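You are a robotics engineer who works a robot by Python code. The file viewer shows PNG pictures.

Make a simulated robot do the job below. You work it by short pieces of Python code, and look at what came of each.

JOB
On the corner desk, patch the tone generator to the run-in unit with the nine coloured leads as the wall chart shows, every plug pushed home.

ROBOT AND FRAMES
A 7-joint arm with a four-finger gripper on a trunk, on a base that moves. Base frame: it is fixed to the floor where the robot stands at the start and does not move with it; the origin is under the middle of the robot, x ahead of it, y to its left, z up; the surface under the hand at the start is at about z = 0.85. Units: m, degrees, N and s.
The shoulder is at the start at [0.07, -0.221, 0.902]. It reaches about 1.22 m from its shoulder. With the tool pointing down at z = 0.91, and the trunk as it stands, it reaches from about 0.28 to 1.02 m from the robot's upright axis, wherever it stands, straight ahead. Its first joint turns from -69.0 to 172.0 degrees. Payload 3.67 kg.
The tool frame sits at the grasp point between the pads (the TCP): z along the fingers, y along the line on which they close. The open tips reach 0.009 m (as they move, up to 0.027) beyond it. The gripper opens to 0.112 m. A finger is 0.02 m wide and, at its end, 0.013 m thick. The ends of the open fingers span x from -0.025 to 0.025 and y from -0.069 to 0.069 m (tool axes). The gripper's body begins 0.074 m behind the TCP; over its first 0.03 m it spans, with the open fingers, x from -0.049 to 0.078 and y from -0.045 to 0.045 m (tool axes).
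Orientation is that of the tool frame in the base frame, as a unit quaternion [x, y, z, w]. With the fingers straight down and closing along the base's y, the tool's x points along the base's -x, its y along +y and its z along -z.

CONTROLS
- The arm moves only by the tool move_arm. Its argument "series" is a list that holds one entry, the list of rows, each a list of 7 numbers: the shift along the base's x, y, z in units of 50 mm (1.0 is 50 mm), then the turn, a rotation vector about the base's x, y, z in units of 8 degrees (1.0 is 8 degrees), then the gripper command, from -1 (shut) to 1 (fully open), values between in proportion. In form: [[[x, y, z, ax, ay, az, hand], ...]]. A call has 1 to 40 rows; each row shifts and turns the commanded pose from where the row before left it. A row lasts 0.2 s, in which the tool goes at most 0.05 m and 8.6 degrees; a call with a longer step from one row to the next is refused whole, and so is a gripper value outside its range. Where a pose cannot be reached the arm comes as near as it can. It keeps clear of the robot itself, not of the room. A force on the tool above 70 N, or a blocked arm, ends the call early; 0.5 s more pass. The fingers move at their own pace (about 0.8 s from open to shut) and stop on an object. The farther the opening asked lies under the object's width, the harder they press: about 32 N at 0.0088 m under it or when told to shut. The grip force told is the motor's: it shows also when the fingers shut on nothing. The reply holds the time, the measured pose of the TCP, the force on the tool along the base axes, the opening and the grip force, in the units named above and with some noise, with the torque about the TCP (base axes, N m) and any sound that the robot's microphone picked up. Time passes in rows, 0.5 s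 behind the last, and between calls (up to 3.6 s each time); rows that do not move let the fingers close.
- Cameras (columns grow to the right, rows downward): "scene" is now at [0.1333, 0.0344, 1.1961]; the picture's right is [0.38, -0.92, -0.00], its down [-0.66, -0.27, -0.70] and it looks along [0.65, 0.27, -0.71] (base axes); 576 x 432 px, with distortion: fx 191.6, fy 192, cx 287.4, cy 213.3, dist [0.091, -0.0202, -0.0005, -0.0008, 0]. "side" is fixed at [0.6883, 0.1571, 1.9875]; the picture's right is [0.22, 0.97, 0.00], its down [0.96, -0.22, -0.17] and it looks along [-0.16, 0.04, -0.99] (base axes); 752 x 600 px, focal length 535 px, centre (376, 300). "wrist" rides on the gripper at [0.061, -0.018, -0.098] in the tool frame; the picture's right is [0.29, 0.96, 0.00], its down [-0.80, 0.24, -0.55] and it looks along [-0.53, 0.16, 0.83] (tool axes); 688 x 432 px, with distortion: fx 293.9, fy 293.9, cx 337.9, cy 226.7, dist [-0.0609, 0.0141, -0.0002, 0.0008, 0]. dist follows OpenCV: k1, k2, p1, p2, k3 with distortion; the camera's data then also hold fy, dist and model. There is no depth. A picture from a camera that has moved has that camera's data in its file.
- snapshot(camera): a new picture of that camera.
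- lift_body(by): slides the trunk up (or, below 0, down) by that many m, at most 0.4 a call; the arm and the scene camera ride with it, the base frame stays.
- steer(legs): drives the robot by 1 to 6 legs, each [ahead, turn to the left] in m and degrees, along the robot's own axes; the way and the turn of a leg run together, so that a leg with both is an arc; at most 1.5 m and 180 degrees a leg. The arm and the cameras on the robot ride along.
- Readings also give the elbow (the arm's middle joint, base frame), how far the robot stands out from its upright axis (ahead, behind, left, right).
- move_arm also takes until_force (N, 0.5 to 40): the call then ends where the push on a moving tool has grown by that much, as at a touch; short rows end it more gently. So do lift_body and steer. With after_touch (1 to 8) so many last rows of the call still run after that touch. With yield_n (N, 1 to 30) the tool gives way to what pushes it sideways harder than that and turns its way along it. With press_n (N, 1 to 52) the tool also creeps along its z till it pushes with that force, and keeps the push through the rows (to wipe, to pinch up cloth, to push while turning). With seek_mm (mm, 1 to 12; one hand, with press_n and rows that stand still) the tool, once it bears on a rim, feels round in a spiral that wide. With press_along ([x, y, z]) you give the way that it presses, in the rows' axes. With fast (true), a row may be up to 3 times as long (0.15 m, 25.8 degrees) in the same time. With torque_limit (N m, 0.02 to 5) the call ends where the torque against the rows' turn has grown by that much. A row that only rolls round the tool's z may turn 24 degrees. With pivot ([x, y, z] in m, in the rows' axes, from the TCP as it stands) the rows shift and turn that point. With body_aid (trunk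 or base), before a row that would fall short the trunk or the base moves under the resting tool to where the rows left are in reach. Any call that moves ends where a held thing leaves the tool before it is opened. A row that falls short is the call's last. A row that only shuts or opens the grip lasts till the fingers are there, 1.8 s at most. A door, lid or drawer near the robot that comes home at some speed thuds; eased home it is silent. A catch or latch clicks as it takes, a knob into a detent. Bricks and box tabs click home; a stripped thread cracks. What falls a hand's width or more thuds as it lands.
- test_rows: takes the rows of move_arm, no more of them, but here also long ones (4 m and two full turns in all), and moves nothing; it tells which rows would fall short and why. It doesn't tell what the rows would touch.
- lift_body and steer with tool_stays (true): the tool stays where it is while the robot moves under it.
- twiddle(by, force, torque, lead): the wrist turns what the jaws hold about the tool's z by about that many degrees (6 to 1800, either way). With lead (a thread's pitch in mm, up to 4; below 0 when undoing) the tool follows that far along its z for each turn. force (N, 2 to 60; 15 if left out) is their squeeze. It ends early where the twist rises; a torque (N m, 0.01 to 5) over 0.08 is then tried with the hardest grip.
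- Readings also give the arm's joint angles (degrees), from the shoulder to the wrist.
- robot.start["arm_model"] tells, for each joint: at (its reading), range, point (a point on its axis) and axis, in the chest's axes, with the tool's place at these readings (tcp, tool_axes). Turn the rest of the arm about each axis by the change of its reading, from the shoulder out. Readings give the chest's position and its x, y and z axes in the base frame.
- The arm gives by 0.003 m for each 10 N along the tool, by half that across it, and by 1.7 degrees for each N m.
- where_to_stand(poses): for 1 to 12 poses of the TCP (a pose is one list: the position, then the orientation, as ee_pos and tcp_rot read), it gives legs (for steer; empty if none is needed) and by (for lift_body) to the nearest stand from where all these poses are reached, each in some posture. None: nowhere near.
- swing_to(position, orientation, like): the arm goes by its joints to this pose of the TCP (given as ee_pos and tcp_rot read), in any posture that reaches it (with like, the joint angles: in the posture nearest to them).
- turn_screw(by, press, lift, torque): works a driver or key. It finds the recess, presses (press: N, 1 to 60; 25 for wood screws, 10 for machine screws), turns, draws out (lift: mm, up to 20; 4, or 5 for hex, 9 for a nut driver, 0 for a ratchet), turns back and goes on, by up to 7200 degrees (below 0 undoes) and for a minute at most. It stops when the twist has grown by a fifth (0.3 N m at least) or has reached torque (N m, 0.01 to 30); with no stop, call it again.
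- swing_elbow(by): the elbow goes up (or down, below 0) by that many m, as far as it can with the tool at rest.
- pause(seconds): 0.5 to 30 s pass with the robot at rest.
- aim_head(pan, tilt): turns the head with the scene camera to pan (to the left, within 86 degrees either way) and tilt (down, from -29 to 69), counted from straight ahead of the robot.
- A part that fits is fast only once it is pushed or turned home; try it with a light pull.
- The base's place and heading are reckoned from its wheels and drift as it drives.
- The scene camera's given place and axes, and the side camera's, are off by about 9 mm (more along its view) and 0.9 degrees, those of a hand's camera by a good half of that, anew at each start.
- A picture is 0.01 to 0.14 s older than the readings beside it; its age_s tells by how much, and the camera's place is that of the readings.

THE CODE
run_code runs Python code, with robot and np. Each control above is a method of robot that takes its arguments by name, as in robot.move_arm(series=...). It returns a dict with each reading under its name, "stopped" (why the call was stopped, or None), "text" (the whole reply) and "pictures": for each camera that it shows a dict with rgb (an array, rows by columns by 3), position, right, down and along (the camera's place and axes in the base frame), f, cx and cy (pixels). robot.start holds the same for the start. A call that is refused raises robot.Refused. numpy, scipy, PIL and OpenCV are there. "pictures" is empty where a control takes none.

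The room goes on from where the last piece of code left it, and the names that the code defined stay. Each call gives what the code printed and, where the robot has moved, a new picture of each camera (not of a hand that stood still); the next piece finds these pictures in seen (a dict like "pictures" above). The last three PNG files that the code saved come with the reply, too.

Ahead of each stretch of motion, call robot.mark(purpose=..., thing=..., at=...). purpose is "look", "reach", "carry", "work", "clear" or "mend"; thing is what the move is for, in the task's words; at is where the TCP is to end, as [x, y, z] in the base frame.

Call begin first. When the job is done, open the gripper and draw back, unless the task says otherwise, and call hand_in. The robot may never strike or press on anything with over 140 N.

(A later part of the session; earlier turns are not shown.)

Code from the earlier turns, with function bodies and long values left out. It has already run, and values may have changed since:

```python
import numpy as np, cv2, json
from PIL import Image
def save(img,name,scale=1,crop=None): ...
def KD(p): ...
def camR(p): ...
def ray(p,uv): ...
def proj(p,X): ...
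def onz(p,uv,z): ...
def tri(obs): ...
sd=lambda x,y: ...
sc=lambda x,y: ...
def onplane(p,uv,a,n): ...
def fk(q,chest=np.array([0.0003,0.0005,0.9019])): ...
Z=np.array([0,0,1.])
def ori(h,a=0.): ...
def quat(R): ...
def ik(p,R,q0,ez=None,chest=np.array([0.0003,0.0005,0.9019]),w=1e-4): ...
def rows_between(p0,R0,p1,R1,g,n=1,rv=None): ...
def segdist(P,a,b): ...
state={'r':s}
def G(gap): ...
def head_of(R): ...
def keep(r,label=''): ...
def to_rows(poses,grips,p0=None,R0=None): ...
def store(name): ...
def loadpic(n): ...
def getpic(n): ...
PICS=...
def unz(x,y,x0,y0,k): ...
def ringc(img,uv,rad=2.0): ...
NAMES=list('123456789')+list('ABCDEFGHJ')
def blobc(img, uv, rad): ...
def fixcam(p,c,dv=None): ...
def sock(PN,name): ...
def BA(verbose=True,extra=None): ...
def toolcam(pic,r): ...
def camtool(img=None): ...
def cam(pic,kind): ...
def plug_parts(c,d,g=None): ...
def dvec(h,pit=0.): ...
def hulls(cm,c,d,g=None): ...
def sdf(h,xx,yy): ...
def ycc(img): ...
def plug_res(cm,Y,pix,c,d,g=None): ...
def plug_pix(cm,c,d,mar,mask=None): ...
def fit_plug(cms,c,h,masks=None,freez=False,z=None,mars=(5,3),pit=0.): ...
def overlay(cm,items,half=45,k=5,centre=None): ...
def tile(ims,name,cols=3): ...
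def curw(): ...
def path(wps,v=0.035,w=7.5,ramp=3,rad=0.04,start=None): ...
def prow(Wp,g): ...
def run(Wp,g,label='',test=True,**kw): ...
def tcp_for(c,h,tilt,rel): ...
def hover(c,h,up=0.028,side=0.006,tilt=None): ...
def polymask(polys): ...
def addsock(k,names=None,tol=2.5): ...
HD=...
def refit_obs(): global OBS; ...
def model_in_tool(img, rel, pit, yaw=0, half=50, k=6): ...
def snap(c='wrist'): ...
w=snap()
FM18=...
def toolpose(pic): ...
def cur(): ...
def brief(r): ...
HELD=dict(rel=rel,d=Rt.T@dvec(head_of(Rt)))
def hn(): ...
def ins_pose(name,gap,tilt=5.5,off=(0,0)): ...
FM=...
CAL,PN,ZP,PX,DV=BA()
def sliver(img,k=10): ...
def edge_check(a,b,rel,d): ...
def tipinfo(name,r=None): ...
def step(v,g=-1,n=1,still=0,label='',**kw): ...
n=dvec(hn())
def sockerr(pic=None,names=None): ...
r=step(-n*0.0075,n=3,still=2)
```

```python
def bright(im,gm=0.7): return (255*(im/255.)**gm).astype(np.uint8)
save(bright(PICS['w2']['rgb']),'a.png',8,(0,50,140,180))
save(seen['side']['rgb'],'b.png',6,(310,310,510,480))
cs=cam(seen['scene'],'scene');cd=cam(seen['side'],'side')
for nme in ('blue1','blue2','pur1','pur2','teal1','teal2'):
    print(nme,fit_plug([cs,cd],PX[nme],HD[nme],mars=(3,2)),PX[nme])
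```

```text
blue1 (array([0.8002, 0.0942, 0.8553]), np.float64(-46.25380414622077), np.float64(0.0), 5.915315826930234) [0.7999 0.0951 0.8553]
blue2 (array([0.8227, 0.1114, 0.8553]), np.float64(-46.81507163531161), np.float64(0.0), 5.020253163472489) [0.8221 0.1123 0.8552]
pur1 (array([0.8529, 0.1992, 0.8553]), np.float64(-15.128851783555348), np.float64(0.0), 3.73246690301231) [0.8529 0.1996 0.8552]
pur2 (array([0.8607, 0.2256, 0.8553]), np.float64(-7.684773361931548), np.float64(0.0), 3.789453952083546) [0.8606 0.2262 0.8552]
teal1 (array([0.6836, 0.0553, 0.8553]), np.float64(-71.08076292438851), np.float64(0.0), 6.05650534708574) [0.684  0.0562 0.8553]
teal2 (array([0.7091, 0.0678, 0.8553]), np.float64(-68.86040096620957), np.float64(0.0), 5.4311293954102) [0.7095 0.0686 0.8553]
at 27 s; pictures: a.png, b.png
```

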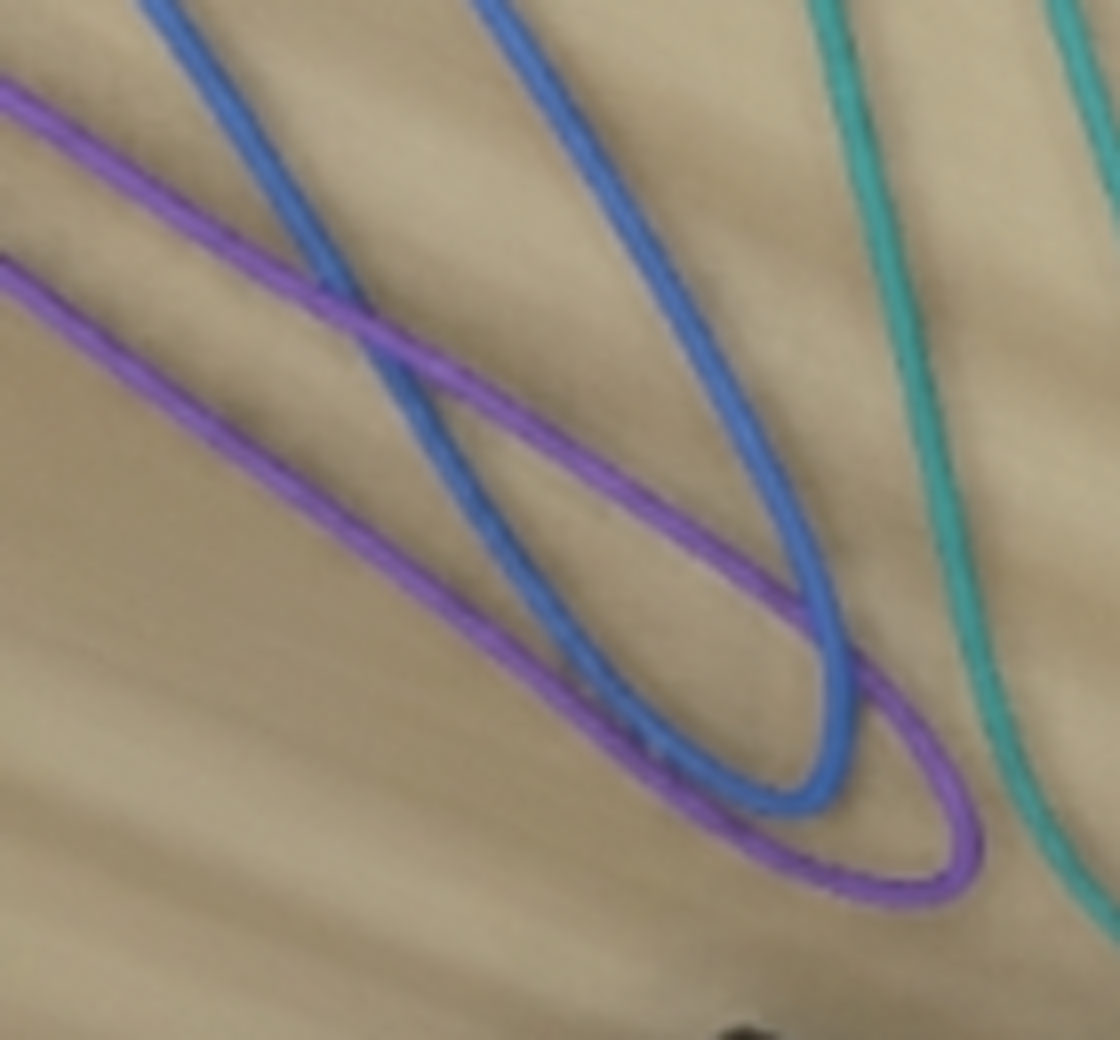

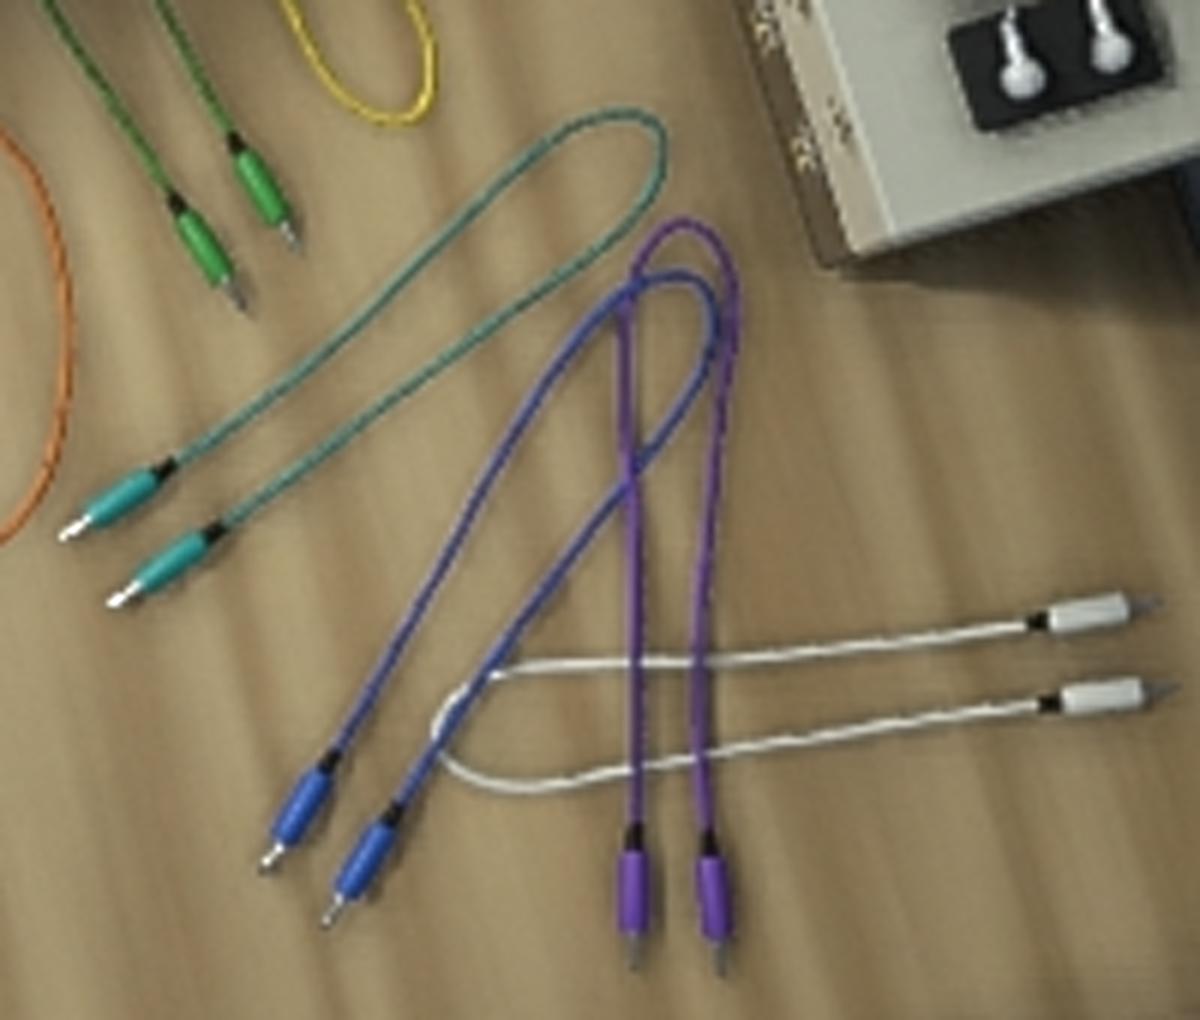

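```python
OPEN=G(0.021)
def release():
    p,R=cur()
    return keep(robot.move_arm(series=[[[0,0,0,0,0,0,OPEN]]]),'open')
def hover(c,h,low=True,up=0.028,side=0.008,fwd=0.):
    tilt=4. if low else 0.;xb=-0.029 if low else -0.022
    p=tcp_for(c,h,tilt,[xb+fwd,side,0.025]);p[2]=(0.8785 if low else 0.877)+up
    return np.r_[p,h,tilt]
def leave_to(Hv,via=(),zt=0.97,thing='',nxt=''):
    c0=curw();n=dvec(hn())
    a=c0+np.r_[-n*0.008+Z*0.045,0,0]
    robot.mark(purpose='clear',thing=thing,at=a[:3].tolist())
    b=Hv.copy();b[2]=max(zt,Hv[2]+0.03)
    Wp=path([a]+[np.array(v_,float) for v_ in via]+[b,Hv],v=0.04,rad=0.05)
    t=robot.test_rows(series=[prow(Wp,OPEN)[:40]])['text']
    if 'every row is in reach' not in t: print('TEST:',t);return
    release()
    robot.mark(purpose='reach',thing=nxt,at=Hv[:3].tolist())
    return run(path([a]+[np.array(v_,float) for v_ in via]+[b,Hv],v=0.04,rad=0.05),OPEN,'hover',test=False)
def look(c,h,name='a.png',mask=None,mars=(5,3)):
    cm=cam(snap(),'wrist');c1,h1,_,e=fit_plug([cm],c,h,[FM21 if mask is None else mask],mars=mars)
    p,R=toolpose(snap());print('plug',c1,'h %.1f err %.1f'%(h1,e),'moved',((c1-c)*1000).round(1),'in tool',R.T@(c1-p))
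    return c1,h1,cm
FM21=polymask([[(320,129),(340,129),(354,137),(354,192),(348,198),(343,216),(337,237),(330,238),(328,258),(316,292),(306,320),(300,338),(314,368),(402,377),(394,340),(380,322),(382,312),(370,308),(360,240),(374,208),(388,210),(381,191),(398,151),(417,152),(432,163),(456,205),(480,211),(497,228),(492,245),(548,335),(572,378),(600,374),(688,410),(688,432),(98,432),(160,375),(185,335),(226,316),(280,195),(284,167),(310,158)]])
def footprint(cm,c,h,low=True,gap=0.018,k=3):
    tilt=4. if low else 0.;xb=-0.029 if low else -0.022
    p=tcp_for(c,h,tilt,[xb,0.0006,0.025]);R=ori(h,tilt)
    im=cv2.resize(bright(cm['rgb'],0.8),None,fx=k,fy=k,interpolation=cv2.INTER_CUBIC)
    P2=lambda X:np.round((proj(cm,X)*k+(k-1)/2)*8).astype(np.int32)
    for x0,x1 in((-0.026,-0.006),(0.004,0.024)):
        for sg in(-1,1):
            X=np.array([p+R@[x,0.0006+sg*y,0.026] for x,y in((x0,gap/2),(x1,gap/2),(x1,gap/2+0.013),(x0,gap/2+0.013))]);X[:,2]=0.8525
            cv2.polylines(im,[P2(X)],True,(255,255,255),1,cv2.LINE_AA,3)
    for kk,h_ in hulls(cm,c,dvec(h)):
        if kk!='cable': cv2.polylines(im,[np.round((h_*k+(k-1)/2)*8).astype(np.int32)],True,(0,255,255),1,cv2.LINE_AA,3)
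    return im[40*k:300*k,230*k:490*k]
C,H=np.array([0.8002,0.0945,ZP]),-46.3
state['h']=94
r=leave_to(hover(C,H),via=[[0.40,0.17,0.99,70,4]],thing='red lead plug in socket 1',nxt='blue lead plug')
C,H,cm=look(C,H);Image.fromarray(footprint(cm,C,H,k=4)).save('a.png')
```

```text
t 28.1 pos [0.2657 0.239  0.9139] (ee-0.7-0.3-0.4) h 94.2 tilt 5.8 roll 0.3 F [0.5, 0.4, 0.5] T [0.0, 0.03, 0.01] gap 0.0206 grip 0.1 stop: None
   q [143.7, 2.9, 87.2, 124.1, -42.7, -58.1, 14.4] elz 1.32 chz 0.901 {'mean force': [-0.38, 0.91, 0.46]}
t 33.4 pos [0.773  0.1071 0.9056] (ee+0.4+1.0+0.9) h -46.6 tilt 3.8 roll -0.1 F [-0.1, 0.9, -0.3] T [0.04, -0.01, 0.03] gap 0.0206 grip 0.0 stop: None
   q [141.4, -2.9, 37.6, 81.8, -26.5, -66.3, 90.1] elz 1.29 chz 0.902 {}
plug [0.8009 0.0928 0.8553] h -44.4 err 5.0 moved [ 0.7 -1.7  0. ] in tool [-0.0263  0.0105  0.0522]
at 33 s; pictures: scene, wrist, side, a.png
```

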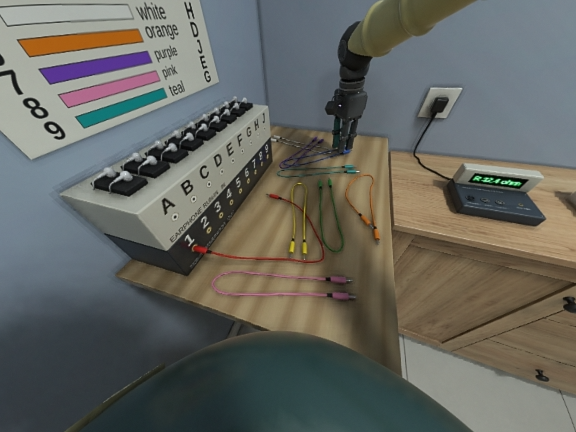

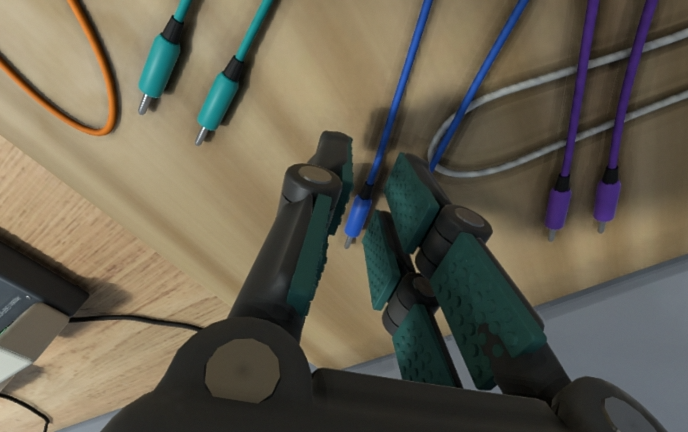

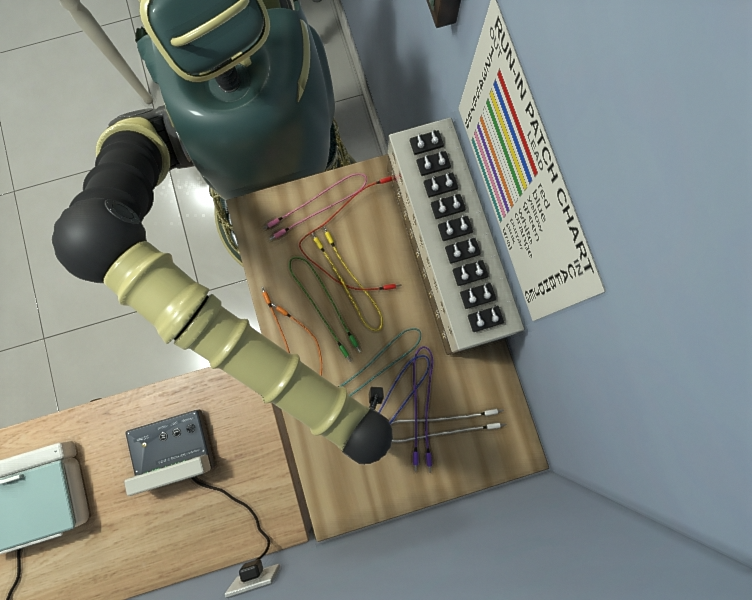

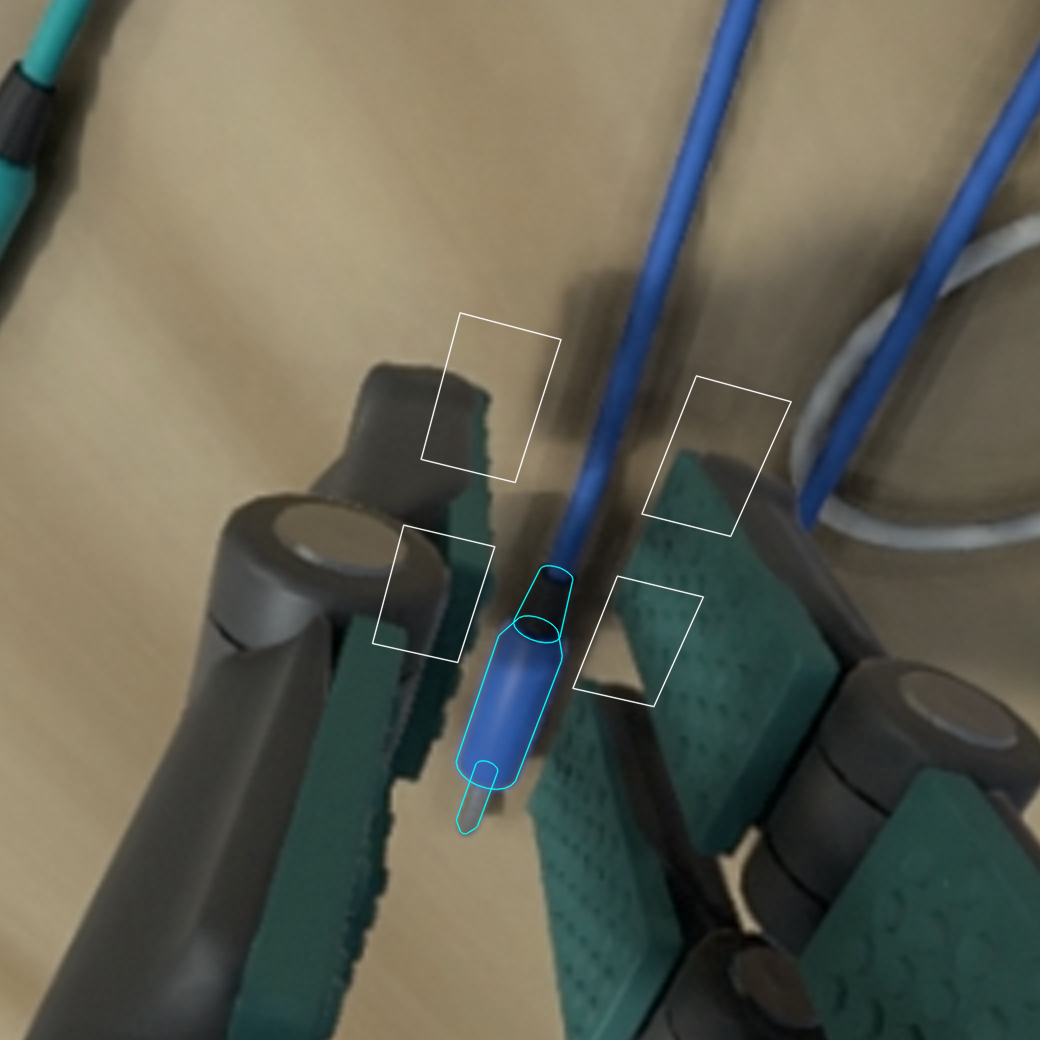

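```python
Y0=0.0005
def pick(c,h,low=True,thing='',fwd=0.,gap=0.018,xb=None,tilt=None,dy=0.):
    global HELD
    tilt=(4. if low else 0.) if tilt is None else tilt;xb=(-0.029 if low else -0.022) if xb is None else xb
    g=tcp_for(c,h,tilt,[xb,Y0+dy,0.025]);zt=0.8784 if tilt>2 else 0.8768+0.0004*abs(tilt);g[2]=zt;f=dvec(h)
    W1=path([np.r_[g+f*fwd+Z*0.013,h,tilt],np.r_[g+f*fwd+Z*0.002,h,tilt]],v=0.005,ramp=1,rad=0.005)
    W2=np.array([np.r_[g+f*fwd+Z*(0.002-0.0007*(i+1)),h,tilt] for i in range(9)])
    rows=prow(np.vstack([W1,W2]),G(gap));kw={}
    if fwd:
        rows+=[[float(x) for x in list(-f*fwd/3/0.05+Z*(0.0002/0.05 if i==0 else 0))+[0,0,0,G(gap)]] for i in range(3)];kw=dict(after_touch=3)
    robot.mark(purpose='reach',thing=thing,at=g.tolist())
    r=keep(robot.move_arm(series=[rows],until_force=2.5,**kw),'touch');state['h']=h
    pre=snap();p,R=toolpose(pre);print('   touch dz %.1f'%((p[2]-zt)*1000))
    cp=cam(pre,'wrist');c1,h1,_,e=fit_plug([cp],c,h,[FM18],mars=(4,3));rel=R.T@(c1-p)
    print('   in hand',rel*1000,'yaw %.1f err %.1f moved'%((h1-head_of(R)+180)%360-180,e),((c1-c)*1000).round(1))
    state['pre']=overlay(dict(cp,rgb=bright(cp['rgb'])),[(c1,dvec(h1))],50,5)
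    if p[2]-zt>(0.0013 if low else 0.0032) or abs(rel[1])>0.0045:
        print('NOT CLOSING');tile([state['pre']],'a.png');return False
    HELD=dict(rel=np.array([rel[0],Y0,rel[2]]),d=R.T@dvec(head_of(R)))
    return close_()
def close_():
    r=keep(robot.move_arm(series=[[[0,0,0,0,0,0,-1]]]),'close')
    state['sl']=sliver(snap()['rgb']);tile([state['pre'],state['sl']],'a.png')
    return 0.008<r['finger_gap']<0.0108
print(pick(C,H,True,'blue lead plug'))
```

```text
t 36.8 pos [0.7788 0.1148 0.8772] (ee+0.6+0.6+2.3) h -44.1 tilt 3.8 roll -0.1 F [-0.2, -1.2, 1.2] T [0.03, 0.05, -0.01] gap 0.0178 grip 0.1 stop: stopped in row 15: the force on the tool changed by as much as was asked; the commanded pose now lies on the row's line, as far along as the tool got
   q [139.5, -3.9, 37.1, 81.7, -27.2, -64.3, 88.3] elz 1.28 chz 0.902 {'stopped in row 15': "the force on the tool changed by as much as was asked; the commanded pose now lies on the row's line, as far along as the tool got"}
   touch dz -1.2
   in hand [-28.3207  -0.8799  23.8398] yaw 3.2 err 6.5 moved [-1.3  0.6  0. ]
t 37.4 pos [0.7793 0.1148 0.8772] (ee-0.5+2.2+0.6) h -44.2 tilt 3.8 roll -0.2 F [0.5, -0.7, -0.4] T [-0.02, -0.01, -0.02] gap 0.0097 grip 32.0 stop: None
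   q [139.5, -4.0, 37.1, 81.6, -27.2, -64.3, 88.3] elz 1.28 chz 0.902 {'mean force': [-0.01, 0.27, 0.39]}
True
at 38 s; pictures: scene, wrist, side, a.png
```

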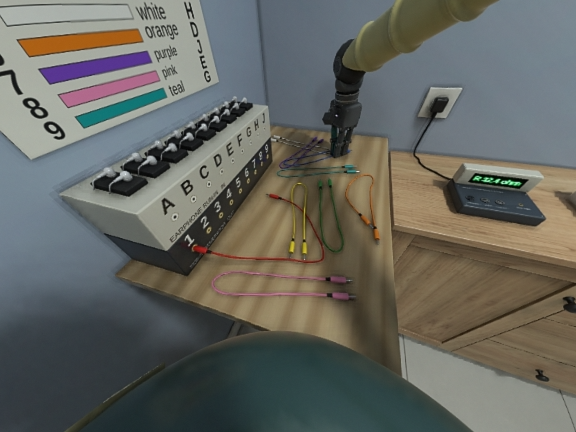

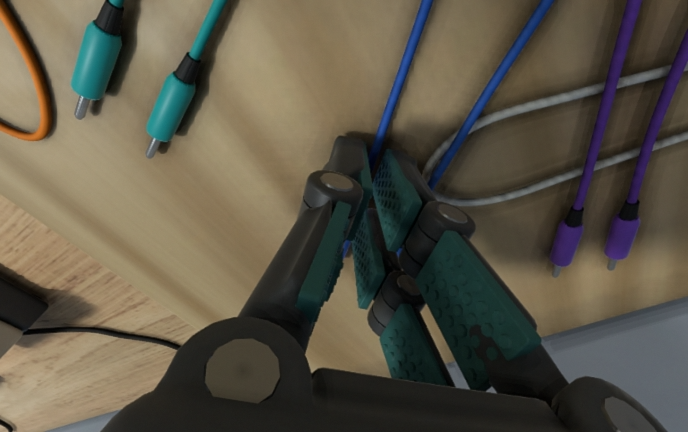

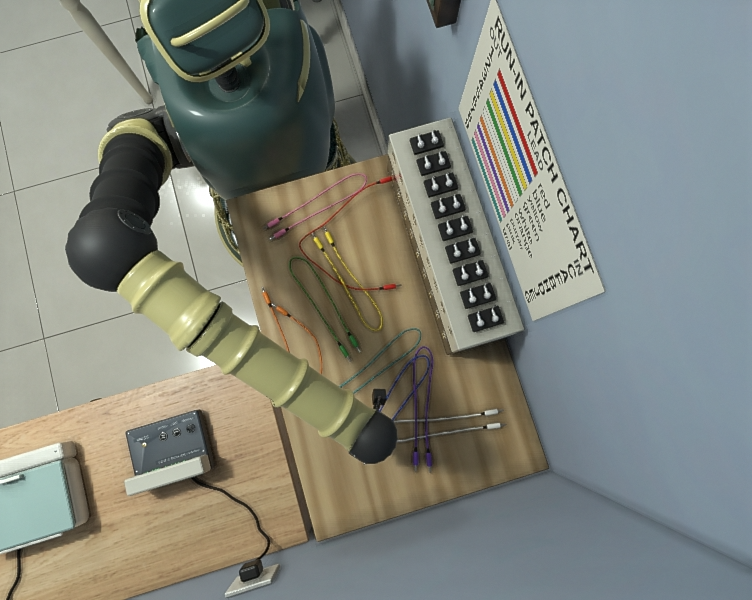

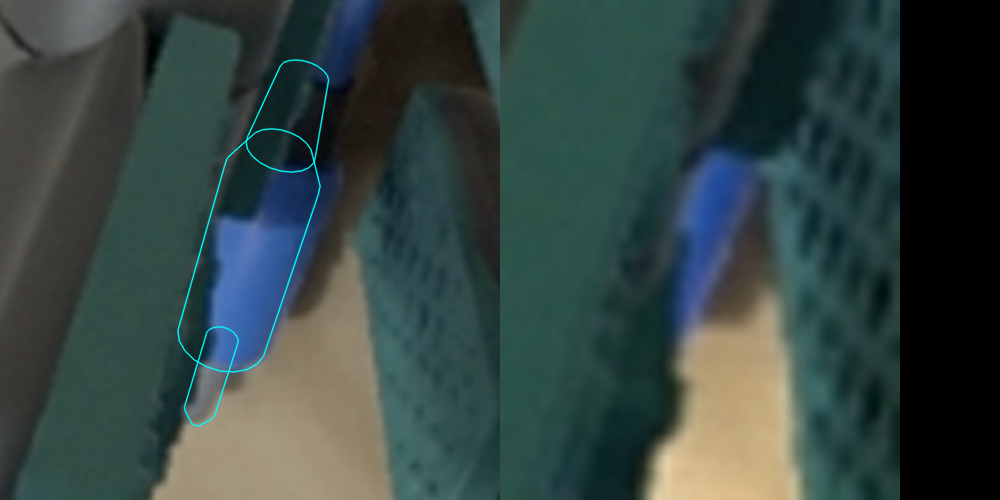

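```python
def set_relz(z):
    ct=camtool();v=HELD['rel']-ct['position'];x=ct['position'][0]+v[0]*(z-ct['position'][2])/v[2]
    HELD['rel']=np.array([x,Y0,z]);print('rel',HELD['rel']*1000)
set_relz(0.0247)
def carry(name,via=(),thing='',lift=0.05,v=0.03,back=0.025,over=0.012):
    low=name in '123456789';state['tilt']=5.5 if low else 0.
    T=ins_pose(name,0.008,state['tilt']);c0=curw();n=dvec(hn())
    robot.mark(purpose='carry',thing=thing,at=T[:3].tolist())
    r=run(path([c0+[0,0,lift,0,0]]+[np.array(x,float) for x in via]+[T+np.r_[-n*back+Z*over,0,0],T],v=v,rad=0.04),-1,'pre'+name)
    tipinfo(name);print('   ',sockerr())
    tile([state['sl'],sliver(snap()['rgb'])],'a.png');return r
r=carry('2',[[0.70,0.12,0.99,35,4],[0.48,0.15,0.98,94,5]],'blue lead plug to socket 2',lift=0.08)
```

```text
rel [-28.9424   0.5     24.7   ]
t 43.9 pos [0.3118 0.2225 0.9115] (ee-0.2+1.0+2.1) h 93.8 tilt 5.6 roll 0.3 F [-0.2, 0.0, 0.1] T [-0.01, -0.05, 0.0] gap 0.0097 grip 31.8 stop: None
   q [144.4, 5.6, 81.9, 123.4, -41.6, -57.8, 7.9] elz 1.32 chz 0.902 {}
   tip depth -6.8 u 0.2 z -0.4 | Fn 0.0 Fu -0.2 Fz 0.1 Tu -0.01 Tz 0.00
    [('4', [-0.0, 0.5]), ('5', [0.5, 0.5])]
at 44 s; pictures: scene, wrist, side, a.png
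```

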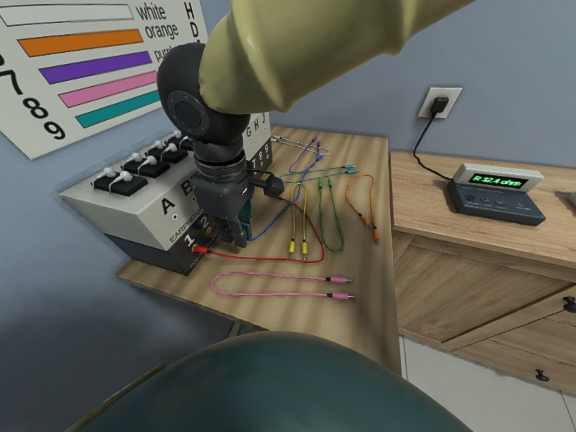

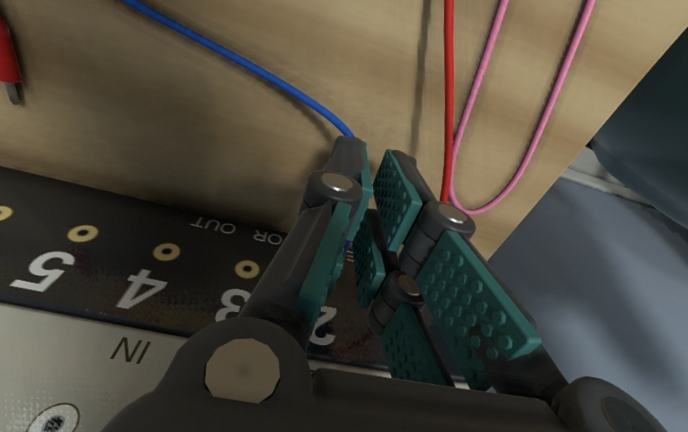

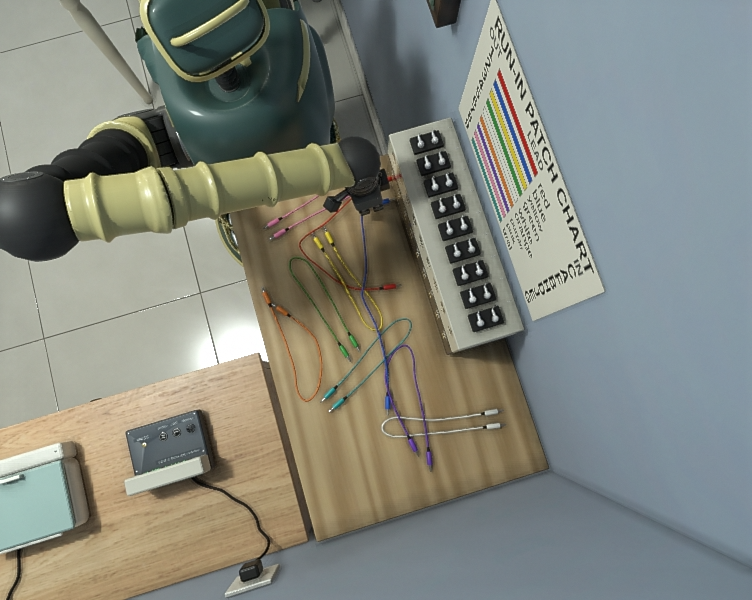

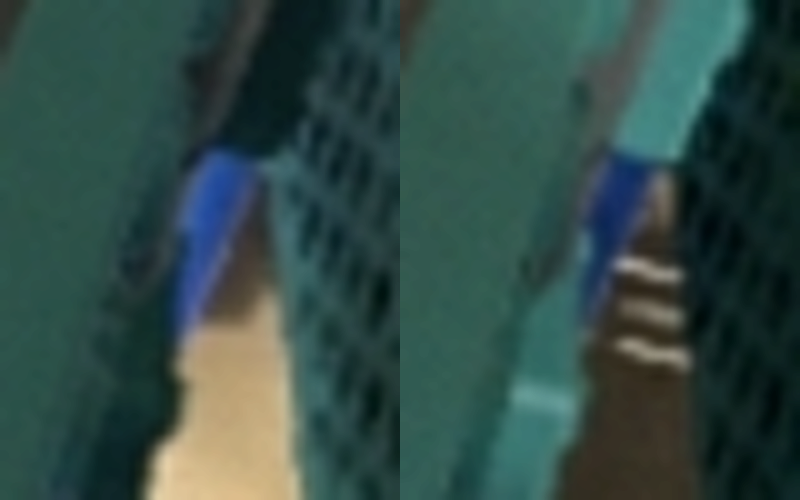

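```python
def enter(name,thing='',off=(0,0)):
    tl=state['tilt']
    W=np.array([ins_pose(name,gp,tl,off) for gp in (0.005,0.0025,0.0008,-0.0008,-0.0025,-0.0045,-0.007,-0.0095)])
    robot.mark(purpose='work',thing=thing,at=ins_pose(name,-0.014,tl)[:3].tolist())
    r=run(W,-1,'enter',test=False,until_force=6);d=tipinfo(name)
    return (not r['stopped']) and d>0.006
def seat(name):
    n=dvec(hn());d=tipinfo(name);heard=[]
    r=step(n*(0.0195-d),n=5,still=2,label='push');d=tipinfo(name);heard.append(r.get('heard'))
    for k in range(2):
        Fn=-np.array(r['mean force'])@n
        if any(h_ and 'snap' in h_ for h_ in heard) or Fn>21: break
        r=step(n*0.002,n=2,still=2,label='push');d=tipinfo(name);heard.append(r.get('heard'))
    Fn=-np.array(r['mean force'])@n
    if not any(h_ and 'snap' in h_ for h_ in heard): print('NO SNAP');return False
    r=step(-n*((Fn+4)/2900),n=3,still=2,label='pull');d2=tipinfo(name)
    Fp=np.array(r['mean force'])@n
    return bool(Fp>2 and d-d2<0.0012)
def plug_in(name,thing='',off=(0,0)):
    ok=enter(name,thing,off) and seat(name)
    tile([state['sl'],sliver(snap()['rgb'])],'a.png');print('HOME' if ok else 'CHECK');return ok
plug_in('2','blue lead plug into socket 2')
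```

```text
t 46.1 pos [0.3114 0.2372 0.912 ] (ee-2.1+0.9+0.4) h 94.3 tilt 5.1 roll 0.3 F [-0.1, -3.4, -1.7] T [-0.2, -0.02, 0.05] gap 0.0097 grip 31.8 stop: None
   q [144.4, 3.7, 82.2, 121.6, -41.2, -58.2, 7.4] elz 1.32 chz 0.902 {}
   tip depth 7.7 u 0.1 z -0.3 | Fn -3.4 Fu -0.3 Fz -1.7 Tu -0.20 Tz 0.05
   tip depth 7.7 u 0.1 z -0.3 | Fn -3.4 Fu -0.3 Fz -1.7 Tu -0.20 Tz 0.05
t 47.6 pos [0.3106 0.2435 0.9121] (ee-1.5+0.3+0.4) h 94.3 tilt 4.9 roll 0.0 F [2.0, -21.6, 0.9] T [-0.42, -0.03, -0.03] gap 0.0097 grip 32.0 stop: None
   q [144.7, 2.7, 82.2, 120.7, -41.0, -58.4, 7.4] elz 1.32 chz 0.903 {'mean force': [1.56, -21.39, 0.34], 'heard': 'snap'}
   tip depth 14.0 u 0.0 z -0.5 | Fn -21.4 Fu 0.0 Fz 0.3 Tu -0.42 Tz -0.03
t 48.7 pos [0.3114 0.2443 0.9117] (ee-2.3-1.0+0.3) h 94.4 tilt 5.9 roll -0.1 F [1.8, 6.2, -3.4] T [-0.01, -0.05, -0.04] gap 0.0097 grip 31.8 stop: None
   q [144.2, 3.4, 82.4, 121.5, -41.9, -57.6, 8.0] elz 1.32 chz 0.904 {'mean force': [0.8, 6.52, -3.5]}
   tip depth 15.1 u 0.8 z 0.1 | Fn 6.4 Fu 1.3 Fz -3.5 Tu -0.01 Tz -0.04
HOME
at 49 s; pictures: scene, wrist, side, a.png
```

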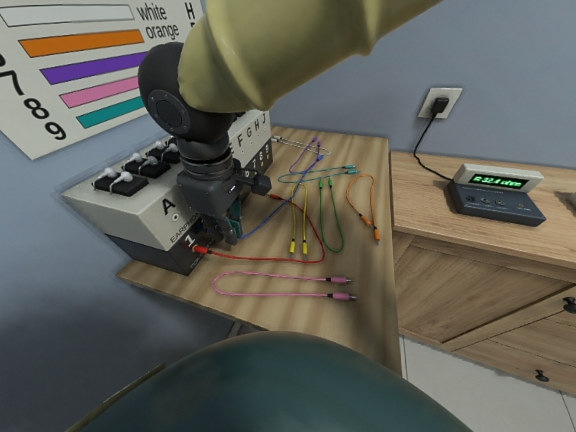

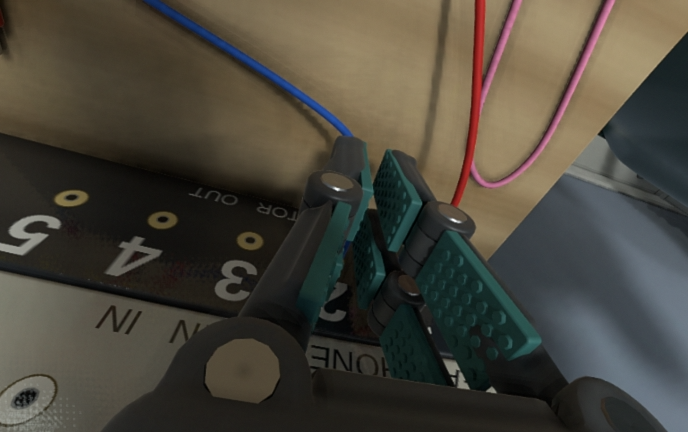

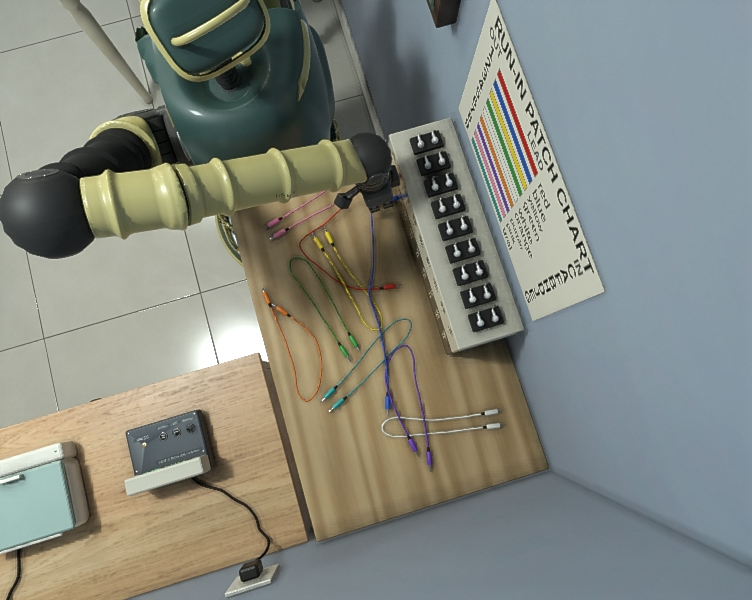

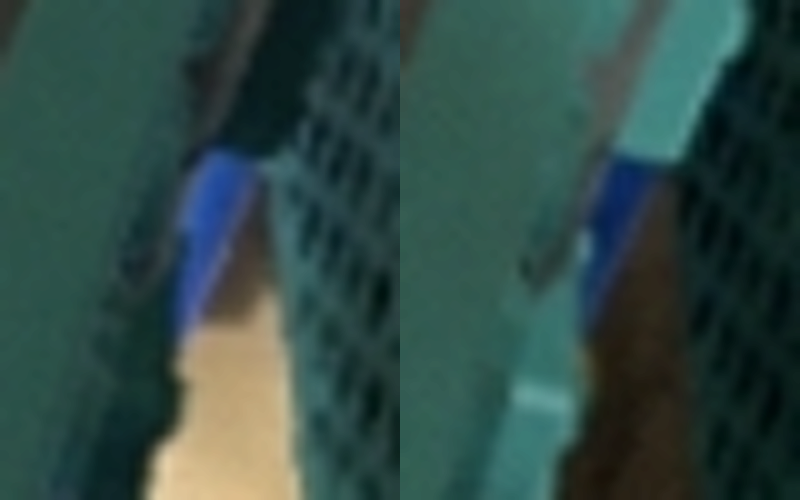

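```python
def topview(kind='side',x0=0.18,x1=0.96,y0=-0.08,y1=0.46,res=0.0006,z=0.853,pic=None,grid=True):
    cm=cam(pic or snap(kind),kind)
    xs=np.arange(x0,x1,res);ys=np.arange(y1,y0,-res);X,Y=np.meshgrid(xs,ys)
    uv=proj(cm,np.c_[X.ravel(),Y.ravel(),np.full(X.size,z)]).reshape(X.shape+(2,)).astype(np.float32)
    im=cv2.remap(bright(cm['rgb'],0.8),uv[...,0],uv[...,1],cv2.INTER_CUBIC)
    if grid:
        for x in np.arange(np.ceil(x0/0.05)*0.05,x1,0.05):
            cv2.putText(im,'%.2f'%x,(int((x-x0)/res)-14,12),0,0.4,(255,255,255),1)
            for y in np.arange(np.ceil(y0/0.05)*0.05,y1,0.05):
                cv2.drawMarker(im,(int((x-x0)/res),int((y1-y)/res)),(255,255,255),cv2.MARKER_CROSS,5,1)
        for y in np.arange(np.ceil(y0/0.05)*0.05,y1,0.05): cv2.putText(im,'%.2f'%y,(0,int((y1-y)/res)+4),0,0.4,(255,255,255),1)
    return im
Image.fromarray(topview()).save('a.png')
Image.fromarray(topview(x0=0.56,x1=0.9,y0=0.08,y1=0.3,res=0.00028)).save('b.png')
save(bright(snap('scene')['rgb']),'c.png',12,(270,130,365,200))
```

```text
at 49 s; pictures: a.png, b.png, c.png
```

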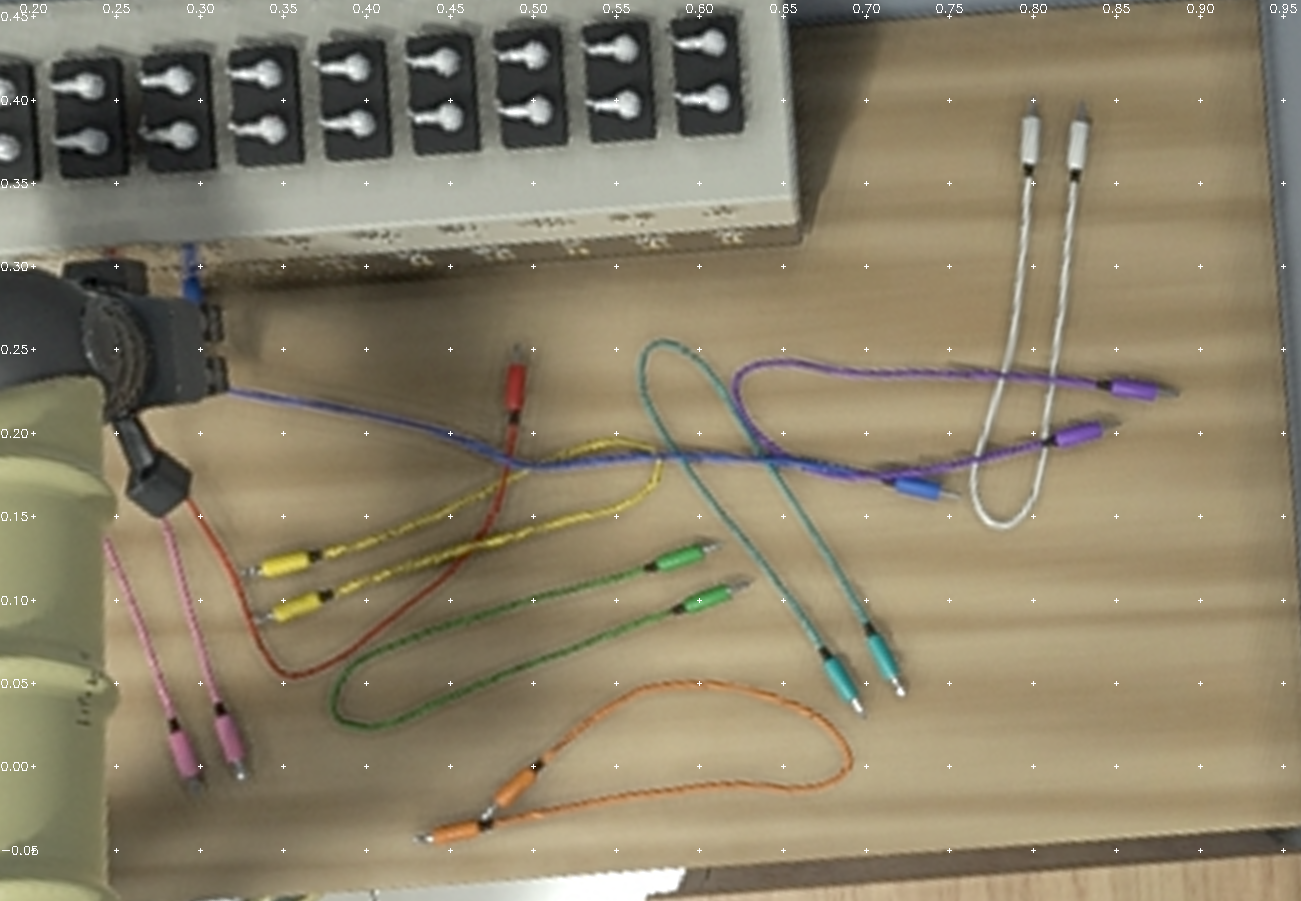

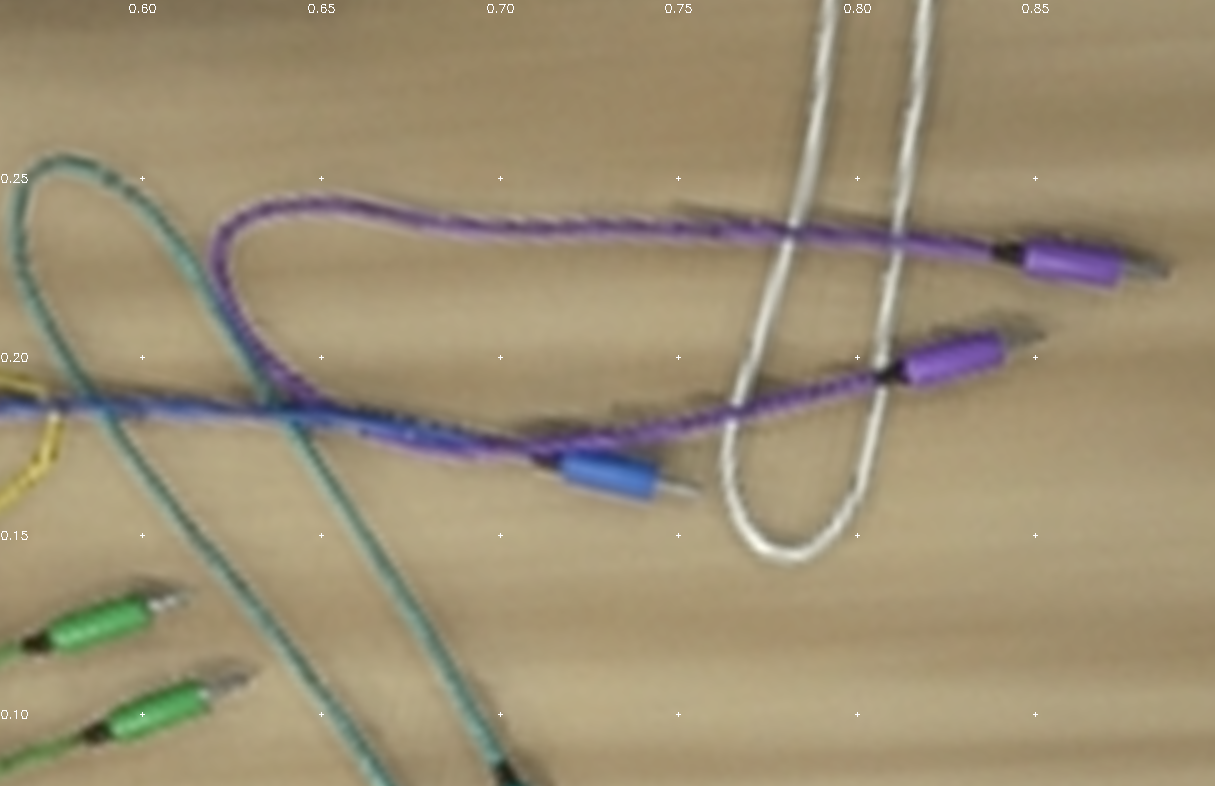

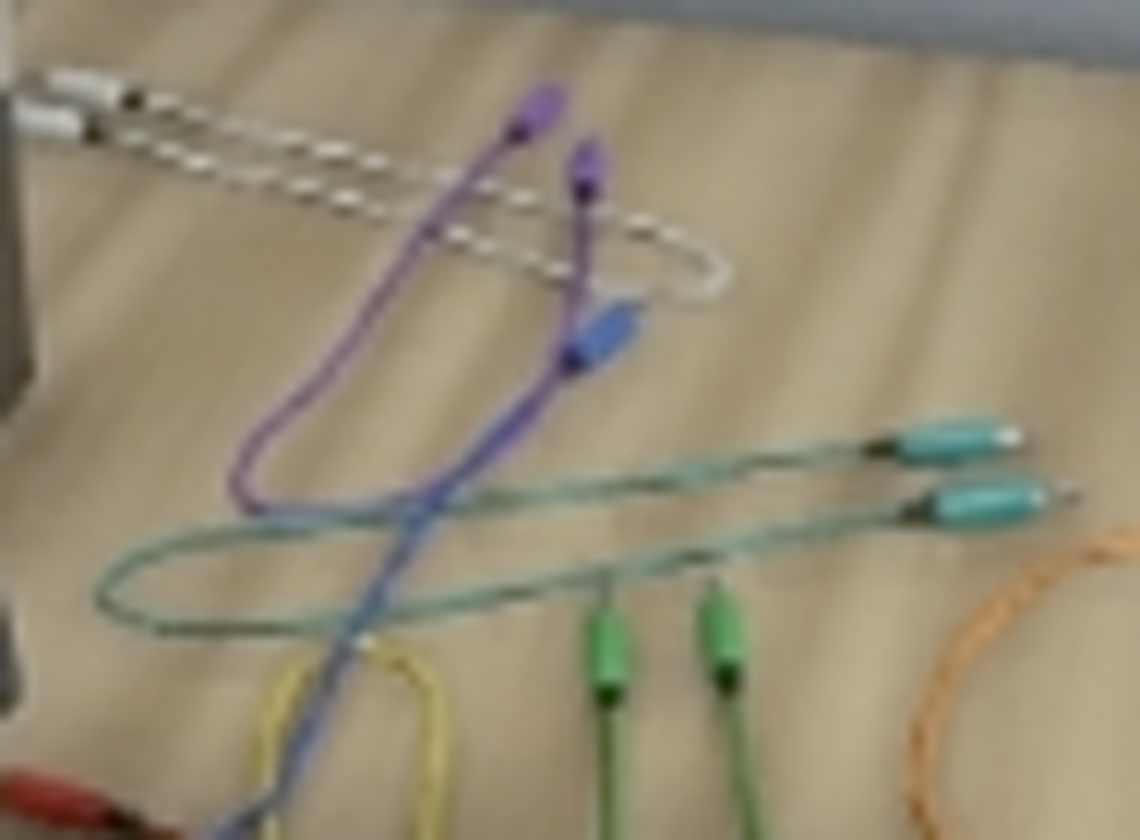

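```python
def seat(name):
    n=dvec(hn());d=tipinfo(name);heard=[]
    F0=max(0,-np.array(state['r']['force'])@n)
    r=step(n*(0.019-d-F0/2900),n=5,still=2,label='push');d=tipinfo(name);heard.append(r.get('heard'))
    for k in range(3):
        Fn=-np.array(r['mean force'])@n
        if any(h_ and 'snap' in h_ for h_ in heard) or Fn>22: break
        r=step(n*0.002,n=2,still=2,label='push');d=tipinfo(name);heard.append(r.get('heard'))
    Fn=-np.array(r['mean force'])@n
    if not any(h_ and 'snap' in h_ for h_ in heard): print('NO SNAP');return False
    r=step(-n*((Fn+4)/3100),n=3,still=2,label='pull');d2=tipinfo(name)
    Fp=np.array(r['mean force'])@n
    return bool(Fp>2 and d-d2<0.0016)
def far_fit(c,h,use=('scene','side')):
    cms=[cam(snap(k),k) for k in use]
    c1,h1,_,e=fit_plug(cms,np.r_[c[:2],ZP],h,mars=(3,2));print('far fit',c1,'h %.1f err %.1f'%(h1,e));return c1,h1
C,H=far_fit([0.827,0.2],12)
r=leave_to(hover(C,H,fwd=0.004),via=[[0.42,0.19,0.99,80,4]],thing='blue lead plug in socket 2',nxt='purple lead plug')
C,H,cm=look(C,H);Image.fromarray(footprint(cm,C,H,k=4)).save('a.png')
```

```text
far fit [0.8252 0.1993 0.8553] h 14.6 err 5.0
t 49.7 pos [0.31   0.2422 0.9124] (ee+0.2+1.8+0.5) h 94.4 tilt 5.9 roll 0.0 F [0.3, 0.2, -0.6] T [0.0, -0.03, 0.02] gap 0.0207 grip 0.2 stop: None
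   q [144.1, 3.4, 82.4, 121.4, -41.9, -57.6, 7.9] elz 1.32 chz 0.904 {'mean force': [-0.32, 0.16, -0.14]}
t 53.9 pos [0.802  0.184  0.9084] (ee-0.7-0.0+0.2) h 14.6 tilt 3.8 roll 0.2 F [0.4, -0.3, -0.3] T [0.01, -0.02, 0.03] gap 0.0207 grip 0.2 stop: None
   q [131.7, -2.7, 50.1, 71.8, -37.2, -71.2, 36.6] elz 1.23 chz 0.903 {}
plug [0.8261 0.2014 0.8553] h 14.2 err 2.9 moved [0.9 2.1 0. ] in tool [-0.0241  0.0106  0.0549]
at 54 s; pictures: scene, wrist, side, a.png
```

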